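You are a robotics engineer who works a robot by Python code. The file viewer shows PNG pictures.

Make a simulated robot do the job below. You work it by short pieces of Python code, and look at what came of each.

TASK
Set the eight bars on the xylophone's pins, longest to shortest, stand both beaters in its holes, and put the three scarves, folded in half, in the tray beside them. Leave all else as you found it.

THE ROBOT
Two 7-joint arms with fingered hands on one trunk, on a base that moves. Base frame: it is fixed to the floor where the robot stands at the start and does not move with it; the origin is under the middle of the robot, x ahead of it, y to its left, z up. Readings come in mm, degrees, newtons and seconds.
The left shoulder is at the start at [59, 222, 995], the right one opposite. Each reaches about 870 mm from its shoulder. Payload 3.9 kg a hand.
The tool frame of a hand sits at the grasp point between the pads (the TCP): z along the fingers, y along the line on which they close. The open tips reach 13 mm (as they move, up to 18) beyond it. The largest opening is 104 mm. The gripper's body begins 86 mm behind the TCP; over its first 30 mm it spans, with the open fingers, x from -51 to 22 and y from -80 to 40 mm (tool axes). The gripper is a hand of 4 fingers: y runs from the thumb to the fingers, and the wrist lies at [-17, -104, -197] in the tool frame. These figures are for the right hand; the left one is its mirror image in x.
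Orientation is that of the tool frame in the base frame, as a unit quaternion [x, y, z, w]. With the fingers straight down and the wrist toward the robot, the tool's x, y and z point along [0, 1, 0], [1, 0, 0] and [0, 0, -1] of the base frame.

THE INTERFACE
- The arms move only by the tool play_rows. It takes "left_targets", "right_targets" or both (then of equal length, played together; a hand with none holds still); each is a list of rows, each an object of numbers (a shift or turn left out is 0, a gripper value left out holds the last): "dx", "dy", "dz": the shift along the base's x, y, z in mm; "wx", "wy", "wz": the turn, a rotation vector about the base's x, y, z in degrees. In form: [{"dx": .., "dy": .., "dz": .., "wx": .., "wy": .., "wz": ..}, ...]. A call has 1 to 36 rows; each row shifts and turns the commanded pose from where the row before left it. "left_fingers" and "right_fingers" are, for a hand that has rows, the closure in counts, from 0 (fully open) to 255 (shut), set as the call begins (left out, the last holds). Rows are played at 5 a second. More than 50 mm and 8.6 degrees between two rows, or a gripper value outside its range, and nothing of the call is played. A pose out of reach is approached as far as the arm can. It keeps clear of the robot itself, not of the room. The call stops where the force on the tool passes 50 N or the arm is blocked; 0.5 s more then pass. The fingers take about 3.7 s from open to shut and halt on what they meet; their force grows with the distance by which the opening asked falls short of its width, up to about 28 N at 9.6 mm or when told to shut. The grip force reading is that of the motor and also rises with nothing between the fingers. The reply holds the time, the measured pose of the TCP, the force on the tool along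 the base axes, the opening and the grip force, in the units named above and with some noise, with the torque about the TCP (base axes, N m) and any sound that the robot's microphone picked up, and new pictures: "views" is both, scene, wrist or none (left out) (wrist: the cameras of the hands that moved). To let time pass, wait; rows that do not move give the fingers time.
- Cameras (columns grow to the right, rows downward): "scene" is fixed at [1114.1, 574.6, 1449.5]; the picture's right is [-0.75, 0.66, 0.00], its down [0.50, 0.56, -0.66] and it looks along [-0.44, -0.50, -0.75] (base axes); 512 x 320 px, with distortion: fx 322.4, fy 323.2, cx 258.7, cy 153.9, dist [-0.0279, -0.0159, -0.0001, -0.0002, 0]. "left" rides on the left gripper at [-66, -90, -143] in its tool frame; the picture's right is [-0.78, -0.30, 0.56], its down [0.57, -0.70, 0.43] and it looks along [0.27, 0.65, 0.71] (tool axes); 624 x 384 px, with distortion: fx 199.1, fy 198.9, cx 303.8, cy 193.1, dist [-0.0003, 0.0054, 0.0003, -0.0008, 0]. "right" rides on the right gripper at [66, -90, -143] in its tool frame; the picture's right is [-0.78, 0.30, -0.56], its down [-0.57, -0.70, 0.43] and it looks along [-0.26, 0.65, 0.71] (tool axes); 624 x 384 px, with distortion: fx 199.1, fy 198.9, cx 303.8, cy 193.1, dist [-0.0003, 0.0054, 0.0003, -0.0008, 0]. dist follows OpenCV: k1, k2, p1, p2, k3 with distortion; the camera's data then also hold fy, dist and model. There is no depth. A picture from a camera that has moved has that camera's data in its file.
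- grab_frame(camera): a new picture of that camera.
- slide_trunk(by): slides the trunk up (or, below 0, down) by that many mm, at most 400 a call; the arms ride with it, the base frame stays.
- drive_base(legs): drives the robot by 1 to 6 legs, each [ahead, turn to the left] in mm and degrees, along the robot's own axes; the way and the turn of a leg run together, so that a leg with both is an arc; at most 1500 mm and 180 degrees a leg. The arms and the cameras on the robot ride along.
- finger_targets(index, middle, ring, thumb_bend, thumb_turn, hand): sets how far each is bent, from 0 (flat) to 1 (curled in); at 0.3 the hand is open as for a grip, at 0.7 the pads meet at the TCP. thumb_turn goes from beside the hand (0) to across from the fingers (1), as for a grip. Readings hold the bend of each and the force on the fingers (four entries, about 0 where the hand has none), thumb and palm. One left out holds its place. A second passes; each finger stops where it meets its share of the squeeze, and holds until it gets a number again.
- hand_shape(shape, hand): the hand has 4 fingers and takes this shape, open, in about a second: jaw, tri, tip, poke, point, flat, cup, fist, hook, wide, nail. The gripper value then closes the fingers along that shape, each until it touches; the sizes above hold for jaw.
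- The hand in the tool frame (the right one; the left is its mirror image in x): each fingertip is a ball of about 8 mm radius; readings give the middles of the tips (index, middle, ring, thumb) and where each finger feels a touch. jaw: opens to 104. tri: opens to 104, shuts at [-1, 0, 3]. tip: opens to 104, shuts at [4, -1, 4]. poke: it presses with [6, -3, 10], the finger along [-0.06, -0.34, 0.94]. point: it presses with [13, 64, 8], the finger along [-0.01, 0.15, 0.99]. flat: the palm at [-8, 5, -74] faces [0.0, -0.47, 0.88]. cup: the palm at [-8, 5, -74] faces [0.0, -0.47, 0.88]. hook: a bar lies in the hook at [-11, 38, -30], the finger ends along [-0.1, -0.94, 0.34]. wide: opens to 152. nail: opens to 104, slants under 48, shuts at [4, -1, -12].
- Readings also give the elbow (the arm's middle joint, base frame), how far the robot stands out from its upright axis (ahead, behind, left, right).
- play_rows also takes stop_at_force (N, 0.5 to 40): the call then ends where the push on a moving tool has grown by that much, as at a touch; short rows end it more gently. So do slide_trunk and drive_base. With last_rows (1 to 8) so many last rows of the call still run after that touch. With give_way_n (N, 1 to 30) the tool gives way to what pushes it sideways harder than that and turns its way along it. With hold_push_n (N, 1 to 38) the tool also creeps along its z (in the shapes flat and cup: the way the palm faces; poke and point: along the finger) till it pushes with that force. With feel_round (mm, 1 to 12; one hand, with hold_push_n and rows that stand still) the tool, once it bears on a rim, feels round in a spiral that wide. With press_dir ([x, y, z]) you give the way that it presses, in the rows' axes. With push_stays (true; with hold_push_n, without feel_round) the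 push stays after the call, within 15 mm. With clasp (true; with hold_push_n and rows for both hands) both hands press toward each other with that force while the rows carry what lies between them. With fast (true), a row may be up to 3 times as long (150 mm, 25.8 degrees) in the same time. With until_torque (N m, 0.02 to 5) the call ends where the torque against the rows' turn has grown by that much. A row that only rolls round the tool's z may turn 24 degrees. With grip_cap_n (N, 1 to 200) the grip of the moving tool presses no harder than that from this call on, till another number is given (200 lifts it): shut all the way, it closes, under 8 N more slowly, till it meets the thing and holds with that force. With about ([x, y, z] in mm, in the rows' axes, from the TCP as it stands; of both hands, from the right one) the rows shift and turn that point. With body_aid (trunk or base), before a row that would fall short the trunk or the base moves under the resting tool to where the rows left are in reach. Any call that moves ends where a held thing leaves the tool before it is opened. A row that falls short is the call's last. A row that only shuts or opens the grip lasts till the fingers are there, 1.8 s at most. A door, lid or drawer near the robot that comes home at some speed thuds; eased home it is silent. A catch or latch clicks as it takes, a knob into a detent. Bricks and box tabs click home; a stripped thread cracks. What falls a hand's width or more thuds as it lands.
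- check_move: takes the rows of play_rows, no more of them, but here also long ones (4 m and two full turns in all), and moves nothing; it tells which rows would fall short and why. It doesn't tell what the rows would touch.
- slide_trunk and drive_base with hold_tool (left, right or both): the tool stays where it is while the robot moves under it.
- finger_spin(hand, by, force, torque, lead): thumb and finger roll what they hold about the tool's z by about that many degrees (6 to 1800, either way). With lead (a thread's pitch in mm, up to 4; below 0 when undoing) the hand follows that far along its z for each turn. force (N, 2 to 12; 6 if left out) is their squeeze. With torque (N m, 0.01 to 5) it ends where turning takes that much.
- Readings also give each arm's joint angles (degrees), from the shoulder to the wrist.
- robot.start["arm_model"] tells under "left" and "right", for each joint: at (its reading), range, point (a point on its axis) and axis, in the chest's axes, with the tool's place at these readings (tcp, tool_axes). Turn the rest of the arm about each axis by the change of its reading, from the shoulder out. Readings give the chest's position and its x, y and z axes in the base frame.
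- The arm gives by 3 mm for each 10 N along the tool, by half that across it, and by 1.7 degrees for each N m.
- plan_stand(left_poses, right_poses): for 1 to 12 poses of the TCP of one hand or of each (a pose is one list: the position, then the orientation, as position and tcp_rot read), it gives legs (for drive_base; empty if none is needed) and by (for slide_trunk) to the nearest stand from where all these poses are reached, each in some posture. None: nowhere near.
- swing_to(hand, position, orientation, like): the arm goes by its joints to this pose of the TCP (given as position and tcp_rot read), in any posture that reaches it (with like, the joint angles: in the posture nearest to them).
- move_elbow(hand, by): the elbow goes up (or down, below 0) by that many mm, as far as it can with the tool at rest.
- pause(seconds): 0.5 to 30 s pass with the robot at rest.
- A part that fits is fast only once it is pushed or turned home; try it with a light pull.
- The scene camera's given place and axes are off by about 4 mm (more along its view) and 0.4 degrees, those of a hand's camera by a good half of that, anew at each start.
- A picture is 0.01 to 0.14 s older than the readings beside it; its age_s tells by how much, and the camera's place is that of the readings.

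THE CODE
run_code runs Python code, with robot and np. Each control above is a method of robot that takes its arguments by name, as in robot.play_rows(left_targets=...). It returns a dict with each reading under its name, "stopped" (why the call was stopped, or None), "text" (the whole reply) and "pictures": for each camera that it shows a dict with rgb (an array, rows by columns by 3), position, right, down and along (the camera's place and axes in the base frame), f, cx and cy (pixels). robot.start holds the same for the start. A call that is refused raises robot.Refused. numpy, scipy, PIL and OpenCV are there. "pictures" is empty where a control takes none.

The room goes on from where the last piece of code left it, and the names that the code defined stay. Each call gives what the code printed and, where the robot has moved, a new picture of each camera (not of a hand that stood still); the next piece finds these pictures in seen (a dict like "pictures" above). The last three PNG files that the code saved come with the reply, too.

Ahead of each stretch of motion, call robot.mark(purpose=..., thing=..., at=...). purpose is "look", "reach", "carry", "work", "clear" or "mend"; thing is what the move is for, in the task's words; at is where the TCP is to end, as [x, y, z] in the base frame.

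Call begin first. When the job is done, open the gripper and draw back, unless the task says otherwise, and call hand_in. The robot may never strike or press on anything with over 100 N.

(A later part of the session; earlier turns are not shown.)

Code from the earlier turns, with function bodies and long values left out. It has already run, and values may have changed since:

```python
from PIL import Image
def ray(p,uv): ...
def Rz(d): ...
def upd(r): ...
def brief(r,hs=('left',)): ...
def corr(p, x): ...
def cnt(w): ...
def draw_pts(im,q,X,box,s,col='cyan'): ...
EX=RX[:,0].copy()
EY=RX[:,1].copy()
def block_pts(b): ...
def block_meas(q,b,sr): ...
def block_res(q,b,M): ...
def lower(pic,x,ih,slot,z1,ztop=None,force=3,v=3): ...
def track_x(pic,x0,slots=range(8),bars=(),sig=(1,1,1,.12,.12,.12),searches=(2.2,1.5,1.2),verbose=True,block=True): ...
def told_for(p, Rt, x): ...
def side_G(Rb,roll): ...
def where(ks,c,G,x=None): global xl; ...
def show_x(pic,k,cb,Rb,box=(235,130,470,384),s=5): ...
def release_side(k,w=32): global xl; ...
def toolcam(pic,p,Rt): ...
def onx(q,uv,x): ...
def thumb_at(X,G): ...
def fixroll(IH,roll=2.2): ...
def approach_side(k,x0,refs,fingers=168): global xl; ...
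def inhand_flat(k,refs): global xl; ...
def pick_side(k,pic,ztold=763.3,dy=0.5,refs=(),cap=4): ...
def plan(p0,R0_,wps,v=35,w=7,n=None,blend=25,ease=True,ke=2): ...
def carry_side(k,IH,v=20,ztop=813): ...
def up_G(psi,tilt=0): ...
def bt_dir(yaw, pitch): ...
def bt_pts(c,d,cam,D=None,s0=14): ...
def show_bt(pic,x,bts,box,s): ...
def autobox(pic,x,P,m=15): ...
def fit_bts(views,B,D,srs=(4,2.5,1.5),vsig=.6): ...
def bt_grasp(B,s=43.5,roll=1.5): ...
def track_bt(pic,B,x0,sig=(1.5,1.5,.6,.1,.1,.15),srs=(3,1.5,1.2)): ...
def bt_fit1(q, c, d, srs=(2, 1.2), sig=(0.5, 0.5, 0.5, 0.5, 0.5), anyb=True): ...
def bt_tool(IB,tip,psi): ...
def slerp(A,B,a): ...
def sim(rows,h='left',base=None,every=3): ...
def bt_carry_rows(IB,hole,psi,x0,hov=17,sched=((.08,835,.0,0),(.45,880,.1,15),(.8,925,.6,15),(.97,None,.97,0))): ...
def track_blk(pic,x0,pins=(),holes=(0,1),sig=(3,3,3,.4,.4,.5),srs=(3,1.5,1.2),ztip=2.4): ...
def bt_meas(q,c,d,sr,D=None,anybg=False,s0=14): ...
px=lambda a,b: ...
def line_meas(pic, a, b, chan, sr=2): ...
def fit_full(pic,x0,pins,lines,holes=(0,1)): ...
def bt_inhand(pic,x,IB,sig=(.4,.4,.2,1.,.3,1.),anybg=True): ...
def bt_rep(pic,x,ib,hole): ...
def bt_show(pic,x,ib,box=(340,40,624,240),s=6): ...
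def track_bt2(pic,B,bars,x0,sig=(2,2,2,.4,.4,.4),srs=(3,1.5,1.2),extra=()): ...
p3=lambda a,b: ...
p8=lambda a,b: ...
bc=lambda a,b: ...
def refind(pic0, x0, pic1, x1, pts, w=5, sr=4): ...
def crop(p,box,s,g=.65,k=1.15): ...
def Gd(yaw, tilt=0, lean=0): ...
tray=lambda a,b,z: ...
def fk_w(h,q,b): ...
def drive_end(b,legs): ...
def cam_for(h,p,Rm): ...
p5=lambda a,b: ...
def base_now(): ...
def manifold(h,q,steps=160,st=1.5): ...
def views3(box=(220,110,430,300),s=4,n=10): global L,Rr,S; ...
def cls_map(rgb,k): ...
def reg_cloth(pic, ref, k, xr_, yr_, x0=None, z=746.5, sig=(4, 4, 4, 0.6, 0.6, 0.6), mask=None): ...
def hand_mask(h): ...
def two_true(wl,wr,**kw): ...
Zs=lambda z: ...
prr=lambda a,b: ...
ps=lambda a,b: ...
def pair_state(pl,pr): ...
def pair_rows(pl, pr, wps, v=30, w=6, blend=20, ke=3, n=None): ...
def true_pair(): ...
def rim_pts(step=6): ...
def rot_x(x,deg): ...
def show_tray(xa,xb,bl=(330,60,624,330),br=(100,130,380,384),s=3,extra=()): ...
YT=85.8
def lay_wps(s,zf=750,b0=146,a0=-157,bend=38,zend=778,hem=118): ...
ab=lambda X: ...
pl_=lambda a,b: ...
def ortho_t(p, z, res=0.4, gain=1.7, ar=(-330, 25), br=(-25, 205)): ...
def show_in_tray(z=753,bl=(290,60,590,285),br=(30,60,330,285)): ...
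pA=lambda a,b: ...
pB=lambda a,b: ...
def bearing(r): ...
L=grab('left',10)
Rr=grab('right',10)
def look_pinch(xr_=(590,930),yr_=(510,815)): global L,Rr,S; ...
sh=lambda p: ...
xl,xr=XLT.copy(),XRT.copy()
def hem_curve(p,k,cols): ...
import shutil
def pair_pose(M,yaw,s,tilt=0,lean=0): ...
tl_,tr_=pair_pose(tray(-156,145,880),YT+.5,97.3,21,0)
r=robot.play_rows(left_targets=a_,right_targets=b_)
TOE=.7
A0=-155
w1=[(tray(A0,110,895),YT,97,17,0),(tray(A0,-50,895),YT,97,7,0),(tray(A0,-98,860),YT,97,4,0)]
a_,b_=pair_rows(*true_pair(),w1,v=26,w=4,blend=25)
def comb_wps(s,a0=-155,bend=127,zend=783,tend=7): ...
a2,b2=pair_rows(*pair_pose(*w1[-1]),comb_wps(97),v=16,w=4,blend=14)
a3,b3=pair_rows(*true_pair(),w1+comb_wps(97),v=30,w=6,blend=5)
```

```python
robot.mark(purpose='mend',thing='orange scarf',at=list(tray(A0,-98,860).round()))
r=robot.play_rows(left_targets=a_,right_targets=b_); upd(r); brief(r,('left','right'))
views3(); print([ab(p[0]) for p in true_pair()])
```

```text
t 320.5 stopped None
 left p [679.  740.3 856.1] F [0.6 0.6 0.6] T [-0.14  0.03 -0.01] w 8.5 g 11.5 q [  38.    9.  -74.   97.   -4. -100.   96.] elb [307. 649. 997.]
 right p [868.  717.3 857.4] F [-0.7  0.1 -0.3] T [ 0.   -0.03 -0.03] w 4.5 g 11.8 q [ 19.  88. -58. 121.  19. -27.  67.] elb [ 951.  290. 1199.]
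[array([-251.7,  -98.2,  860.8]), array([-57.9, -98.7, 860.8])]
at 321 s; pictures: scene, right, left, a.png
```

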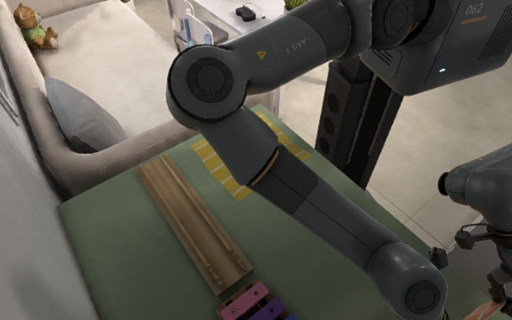

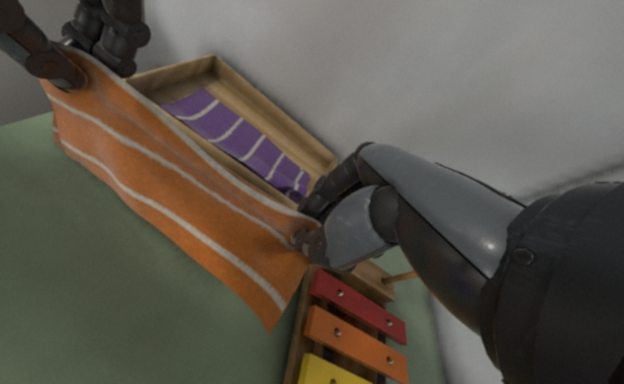

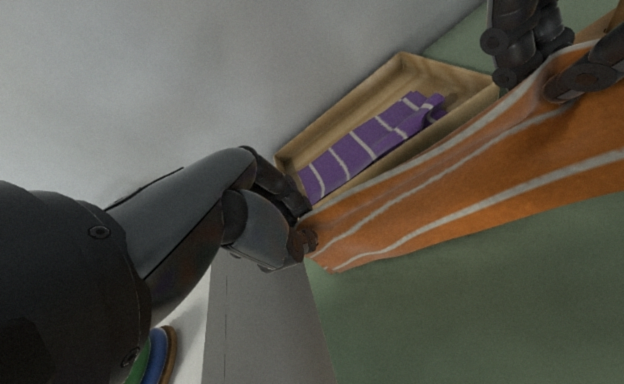

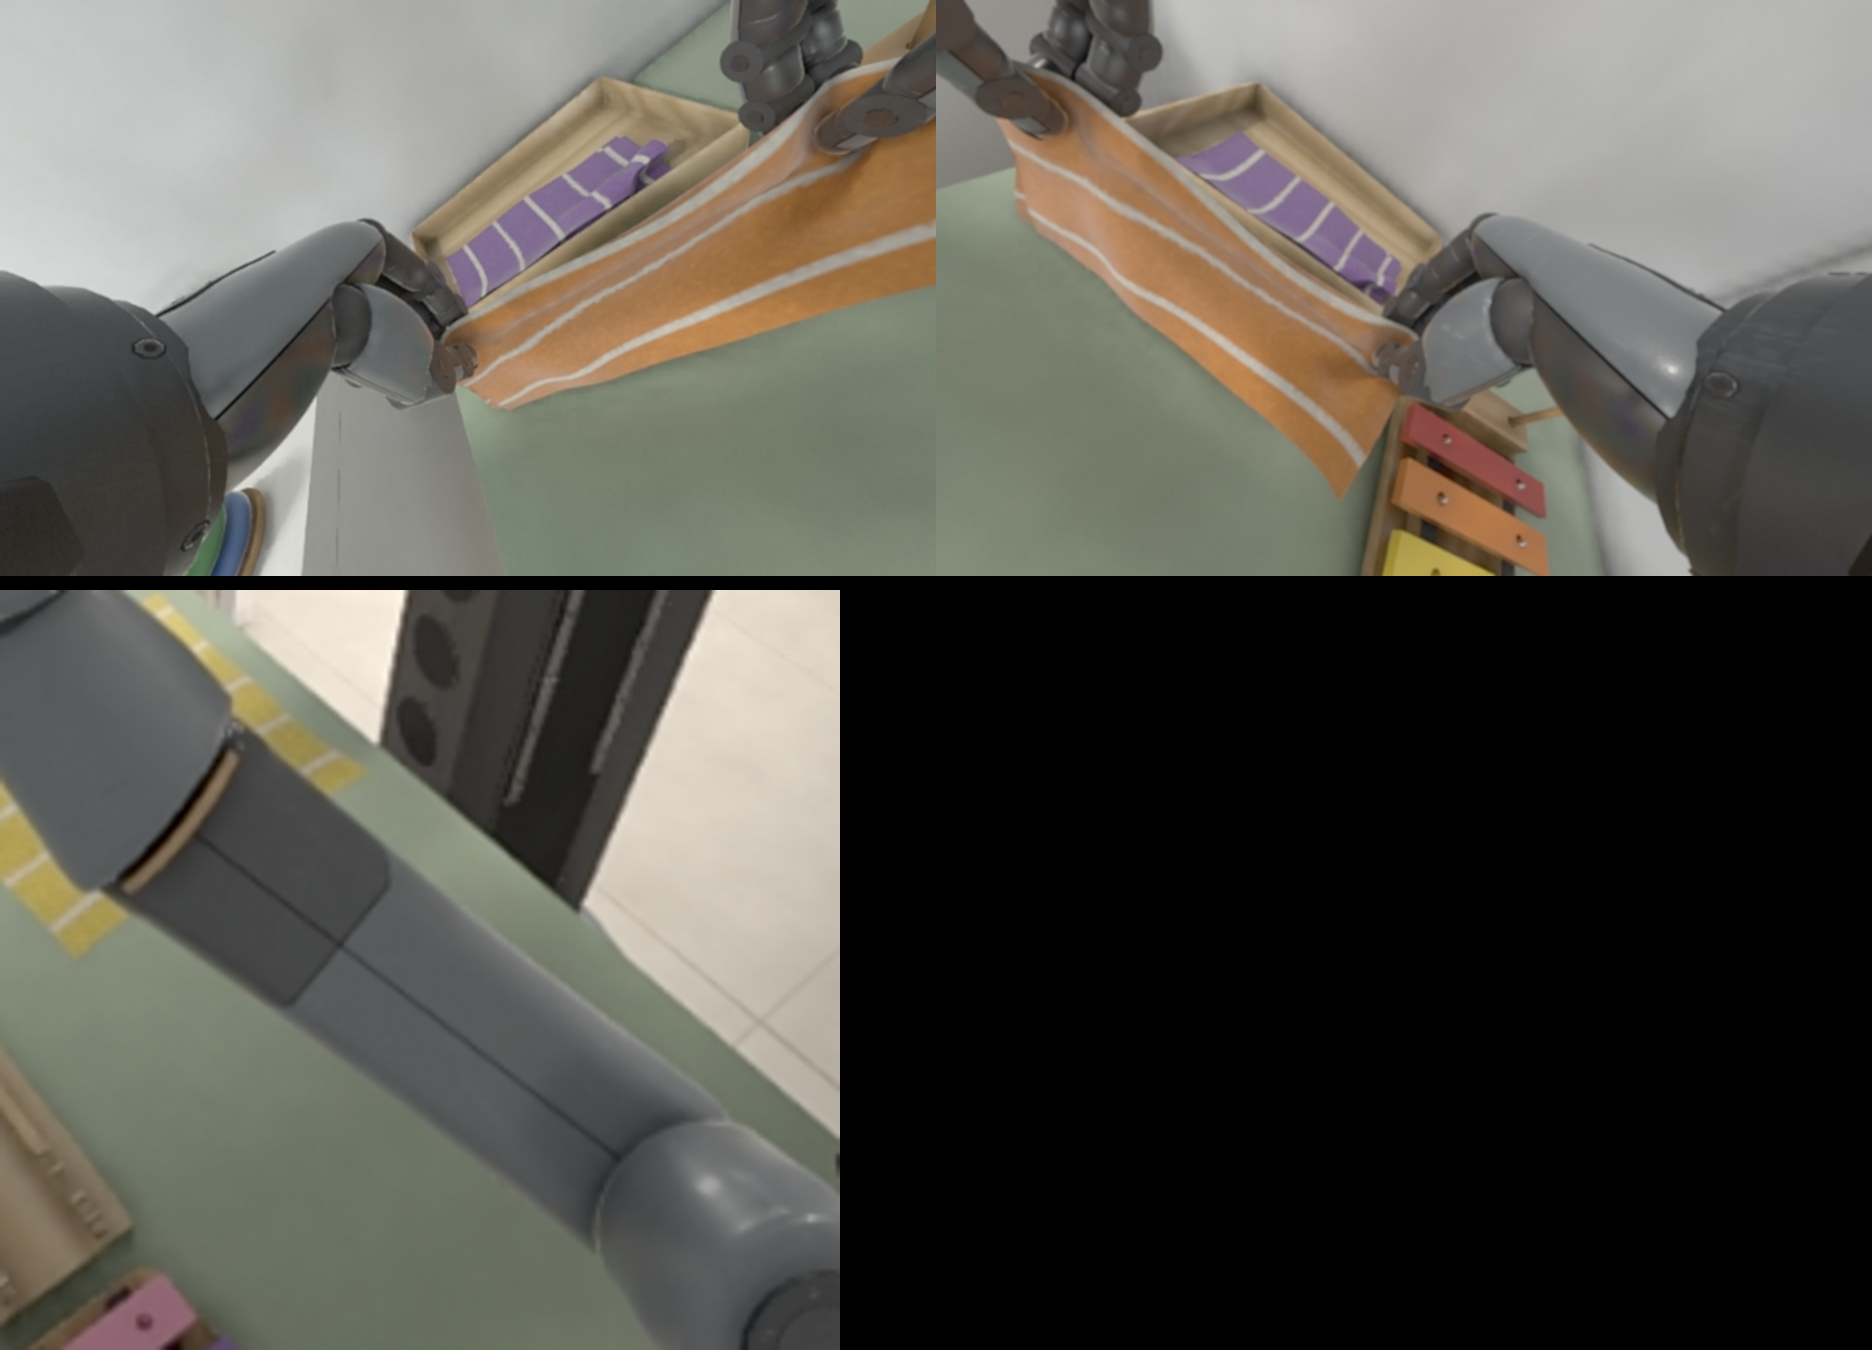

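```python
W=Image.new('RGB',(1900,1400)); 
bl=(265,40,505,215); br=(115,45,355,220)
for i,(p,x,box) in enumerate(((L,xl,bl),(Rr,xr,br))):
    im=crop(p,box,4); draw_pts(im,corr(p,x),rim_pts(),box,4,'cyan'); W.paste(im.crop((0,0,945,700)),(950*i,0))
W.paste(crop(L,(370,70,470,140),9),(0,720)); W.paste(crop(Rr,(230,140,330,210),9),(950,720)); W.save('a.png')
```

```text
at 321 s; pictures: a.png
```

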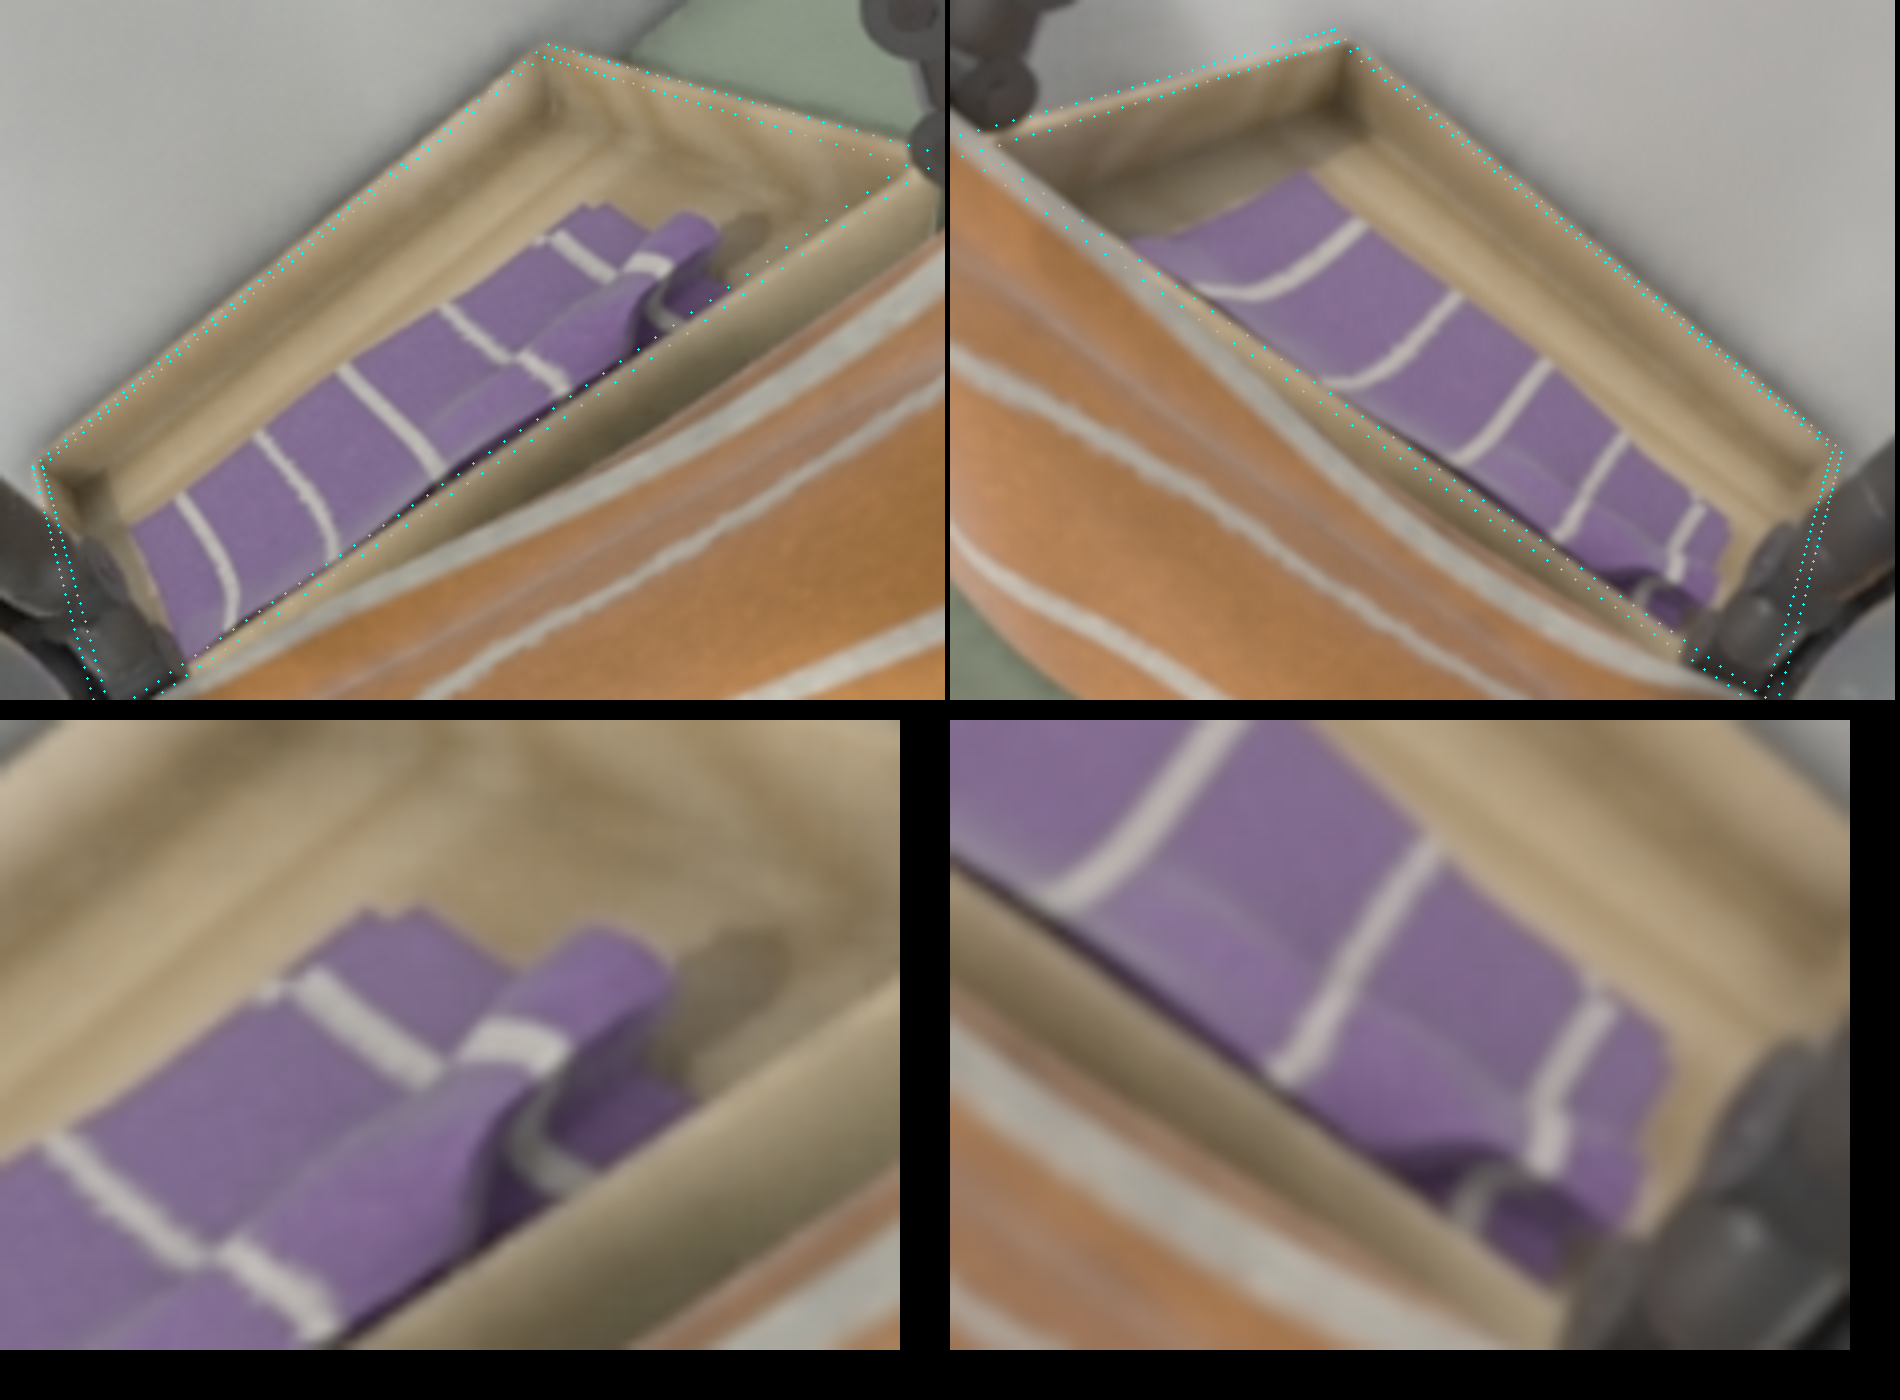

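```python
a2,b2=pair_rows(*true_pair(),comb_wps(97,bend=126,zend=784,tend=8),v=13,w=4,blend=14); print(len(a2))
robot.mark(purpose='carry',thing='orange scarf',at=list(tray(A0,126,784).round()))
r=robot.play_rows(left_targets=a2,right_targets=b2); upd(r); brief(r,('left','right'))
views3(); print([ab(p[0]) for p in true_pair()]); shutil.copy('a.png','b.png')
show_in_tray(z=756,bl=(300,130,600,355),br=(30,130,330,355))
```

```text
23
t 326.0 stopped None
 left p [695.2 963.8 779.2] F [ 0.7 -0.2  0.6] T [-0.04 -0.01  0.01] w 8.5 g 11.7 q [ 52.   2. -69.  46.   5. -61.  91.] elb [ 367.  678. 1049.]
 right p [884.  941.5 779.8] F [-1.2 -0.2 -0.3] T [ 0.05 -0.05 -0.05] w 4.5 g 12.7 q [ 48.  45. -72.  66.  41. -21.  42.] elb [ 880.  485. 1095.]
[array([-252. ,  126. ,  783.9]), array([-58.6, 126.2, 783.1])]
at 326 s; pictures: scene, right, left, b.png, a.png
```

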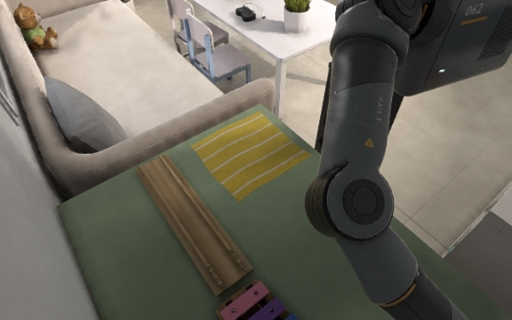

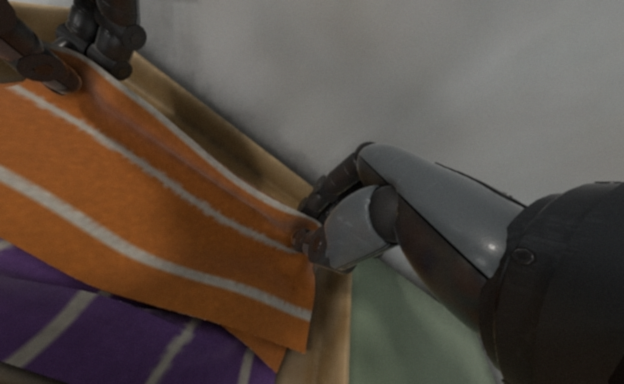

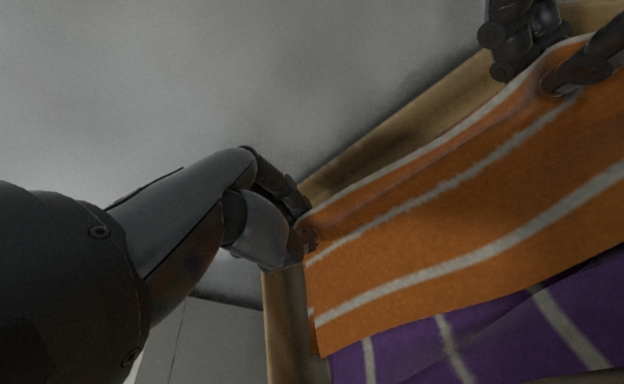

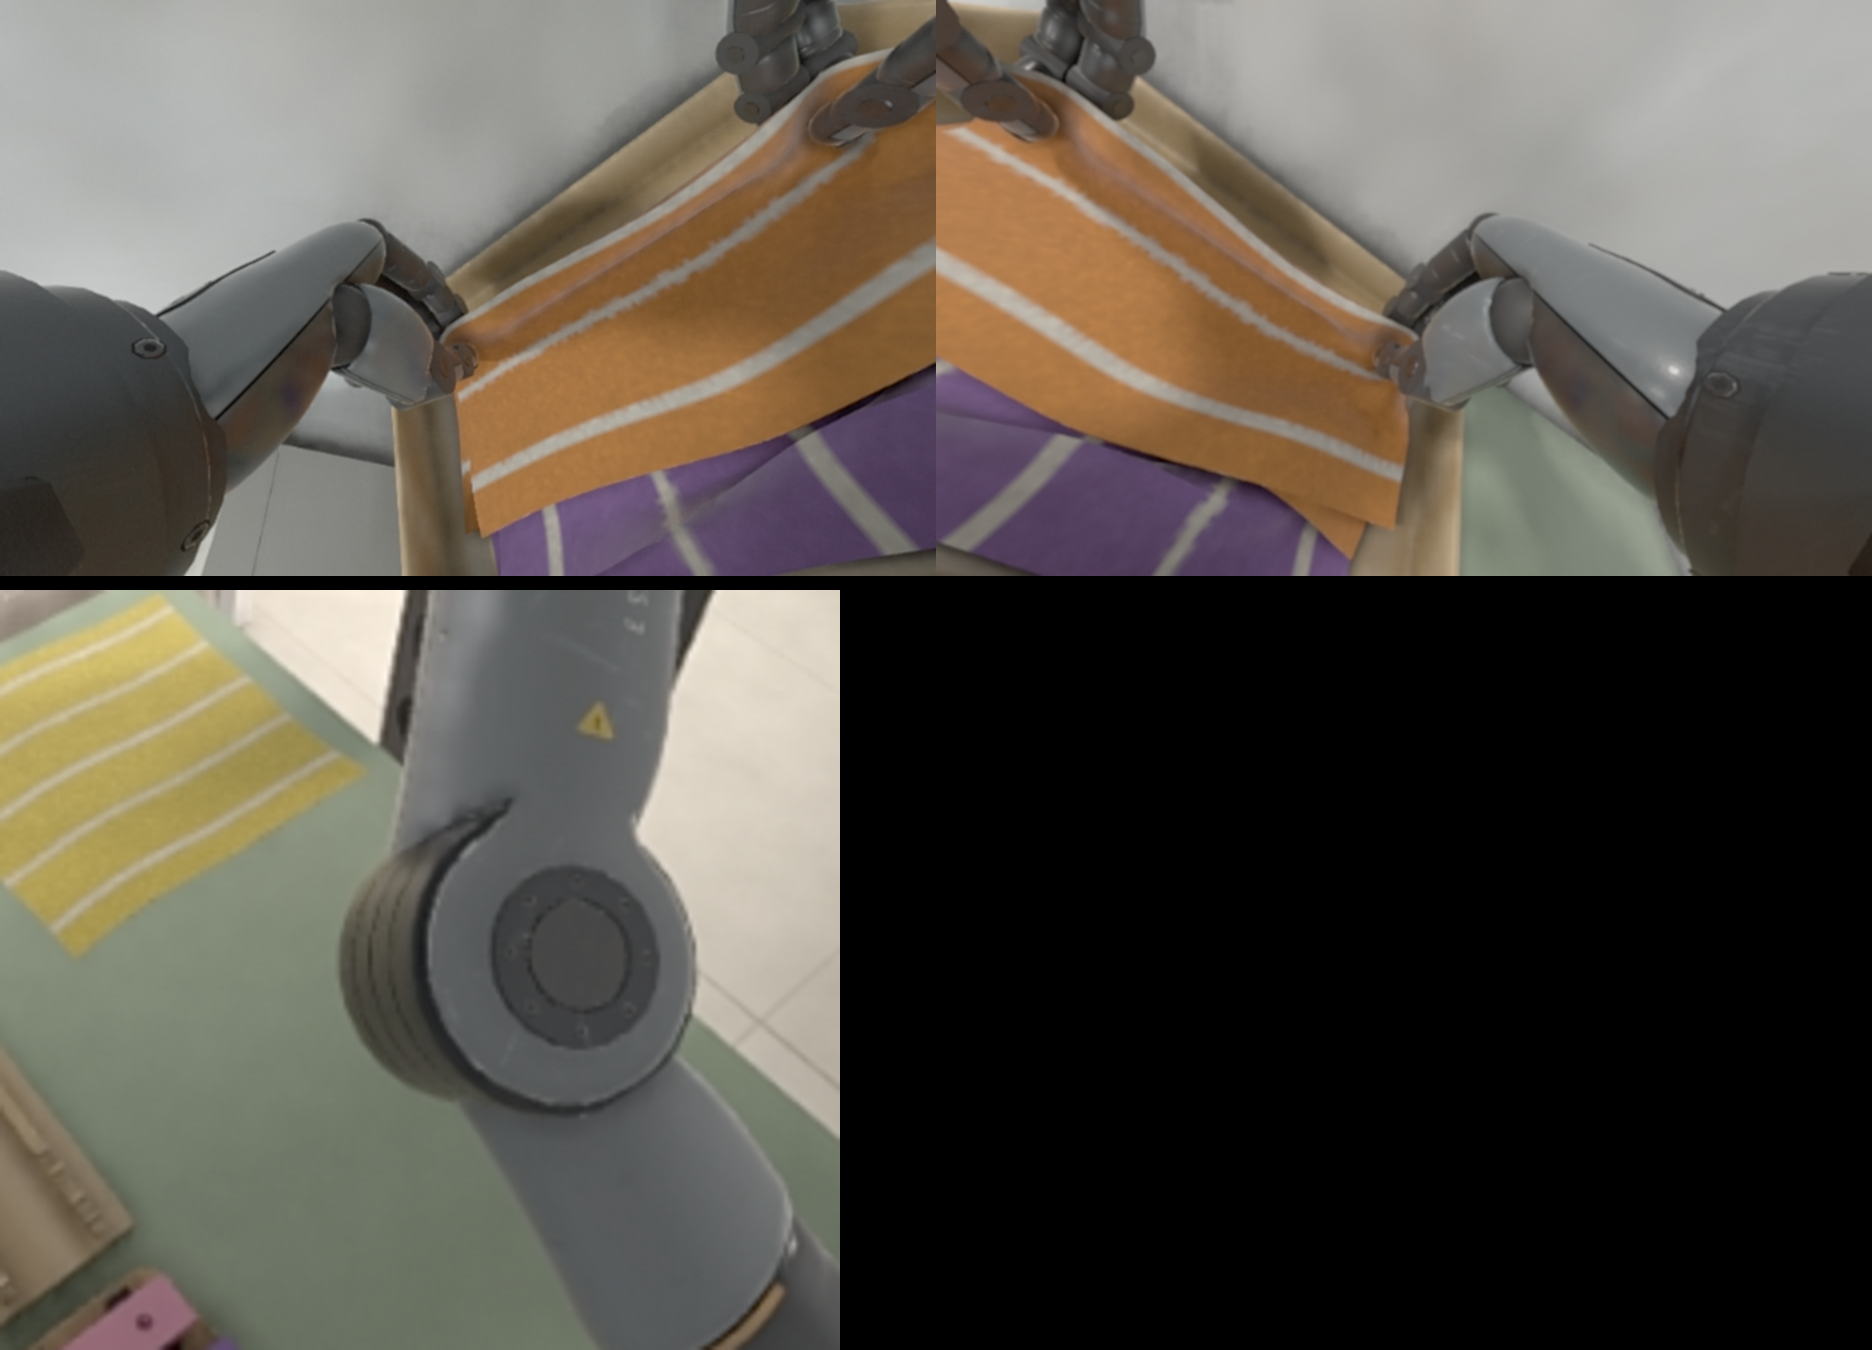

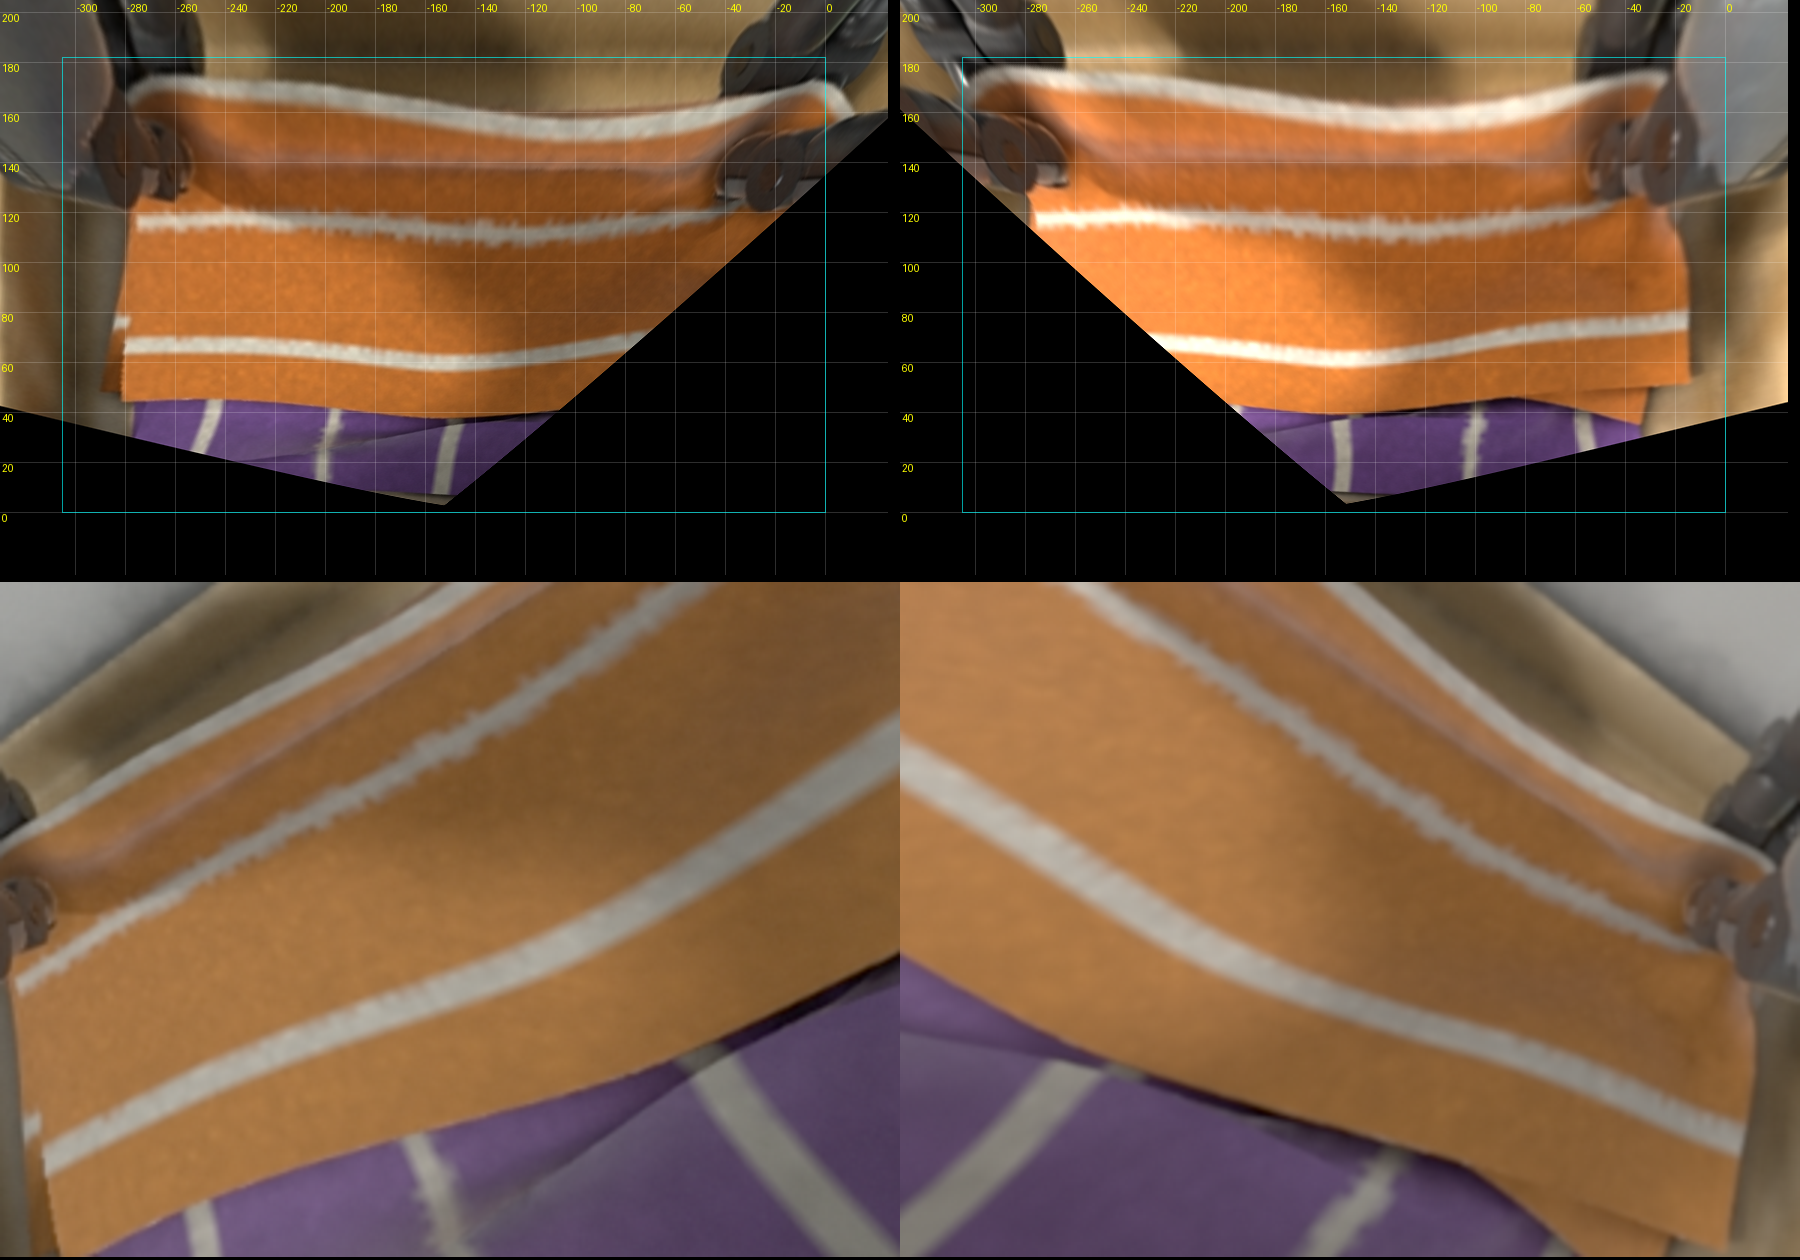

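```python
Lc=corr(L,xl); Rc=corr(Rr,xr); pL,pR=true_pair()
def in_tool(cam,uv,P,xp):
    d=P[1].T@ray(cam,uv); o=P[1].T@(cam['position']-P[0]); return (o+d*(xp-o[0])/d[0]).round(1)
for uv in ((490,35),(478,35),(501,70),(491,72),(484,5)):
    t=in_tool(Lc,np.array(uv,float),pR,20); print('R',uv,t,ab(pR[0]+pR[1]@t))
for uv in ((133,36),(145,36),(121,69),(131,71),(138,5)):
    t=in_tool(Rc,np.array(uv,float),pL,-20); print('L',uv,t,ab(pL[0]+pL[1]@t))
W=Image.new('RGB',(1900,1000)); W.paste(crop(L,(440,0,624,200),5),(0,0)); W.paste(crop(Rr,(0,0,184,200),5),(950,0)); W.save('a.png')
```

```text
R (490, 35) [ 20.   19.9 -40.1] [-78.3 140.4 825.7]
R (478, 35) [ 20.   27.8 -38.7] [-78.3 148.4 825.4]
R (501, 70) [ 20.    9.1 -20.4] [-78.4 132.3 804.7]
R (491, 72) [ 20.   15.4 -16.9] [-78.5 139.1 802.1]
R (484, 5) [ 20.   26.1 -55.2] [-78.2 144.5 841.5]
L (133, 36) [-20.   29.7 -33.6] [-232.4  151.1  821.2]
L (145, 36) [-20.  39. -32.] [-232.4  160.5  820.9]
L (121, 69) [-20.   18.6 -13.6] [-232.2  142.7  800. ]
L (131, 71) [-20.   25.9  -9.6] [-232.2  150.4  796.9]
L (138, 5) [-20.   34.8 -50.8] [-232.6  153.9  838.9]
at 326 s; pictures: a.png
```

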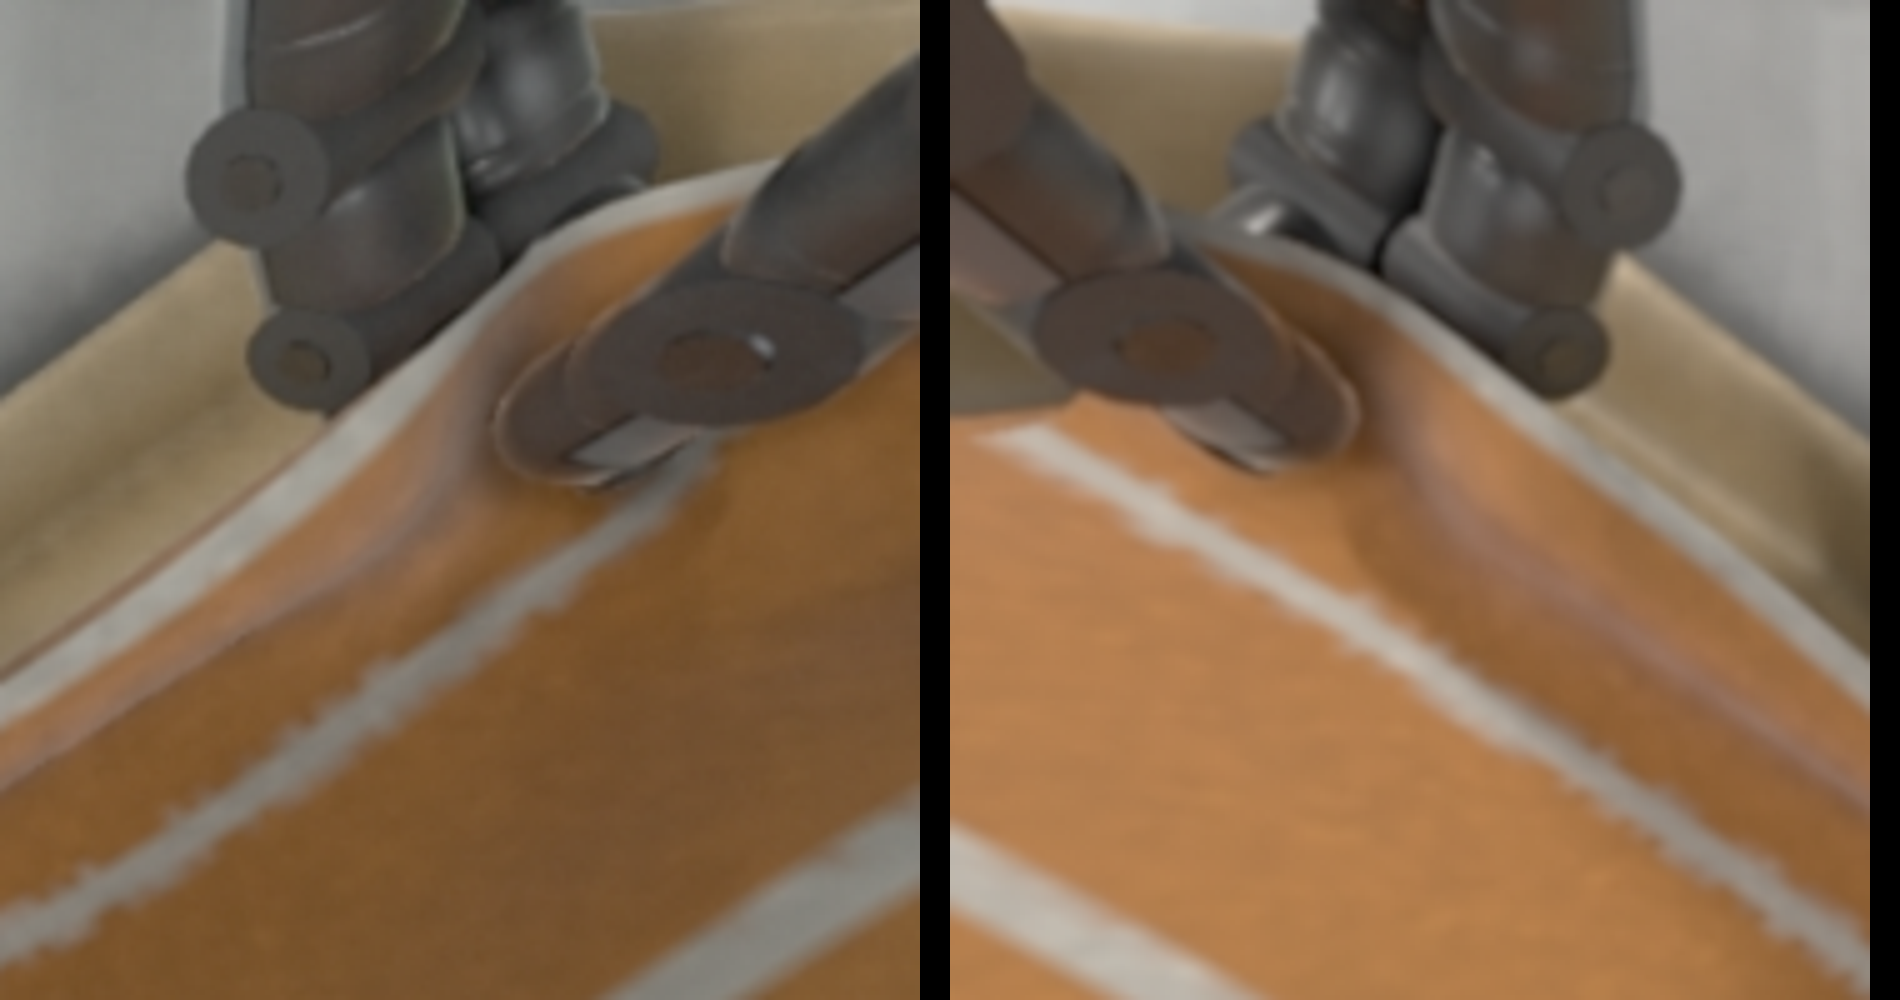

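```python
w3=[(tray(A0,140,786),YT,97,6,0),(tray(A0,142,812),YT,97,8,0),(tray(A0,105,868),YT,97,8,0)]
aa,bb=pair_rows(*true_pair(),w3[:1],n=4,ke=1,blend=2)
a4,b4=pair_rows(*pair_pose(*w3[0]),w3[1:],v=14,w=4,blend=8,ke=2)
print(len(aa),len(a4)); print(robot.check_move(left_targets=aa+a4,right_targets=bb+b4)['text'])
```

```text
4 9
every row is in reach
left fingertips at the last pose, as now bent (base frame): [[702.0, 954.0, 862.0], [683.0, 952.0, 861.0], [660.0, 931.0, 925.0], [694.0, 938.0, 861.0]]
right fingertips at the last pose, as now bent (base frame): [[877.0, 930.0, 863.0], [894.0, 925.0, 864.0], [913.0, 904.0, 927.0], [882.0, 914.0, 863.0]]
at 329 s; pictures: scene
```

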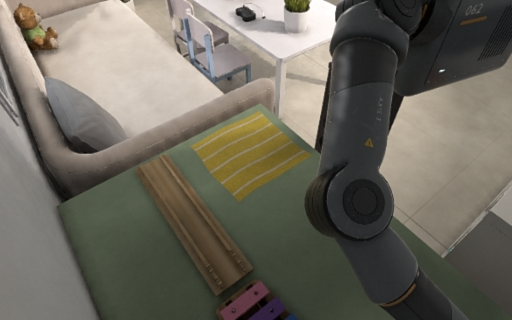

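```python
robot.mark(purpose='clear',thing='orange scarf',at=list(tray(A0,105,868).round()))
r=robot.play_rows(left_targets=aa+a4,right_targets=bb+b4,left_fingers=cnt(22),right_fingers=cnt(22)); upd(r); brief(r,('left','right'))
views3(); print([ab(p[0]) for p in true_pair()]); shutil.copy('a.png','b.png')
show_in_tray(z=758,bl=(300,110,600,335),br=(30,110,330,335))
```

```text
t 331.8 stopped None
 left p [693.  943.2 863.5] F [-0.1  0.2  1. ] T [-0.12 -0.01  0.  ] w 20.6 g 0.1 q [ 52.  10. -65.  69.   6. -76.  88.] elb [ 332.  701. 1054.]
 right p [883.1 920.7 865.6] F [-0.5  0.  -0.1] T [ 0.   -0.05 -0.06] w 22.3 g 0.1 q [ 50.  59. -70.  86.  43. -29.  46.] elb [ 921.  451. 1144.]
[array([-252.7,  105.3,  868.1]), array([-57.9, 105.4, 868.9])]
at 332 s; pictures: scene, right, left, b.png, a.png
```

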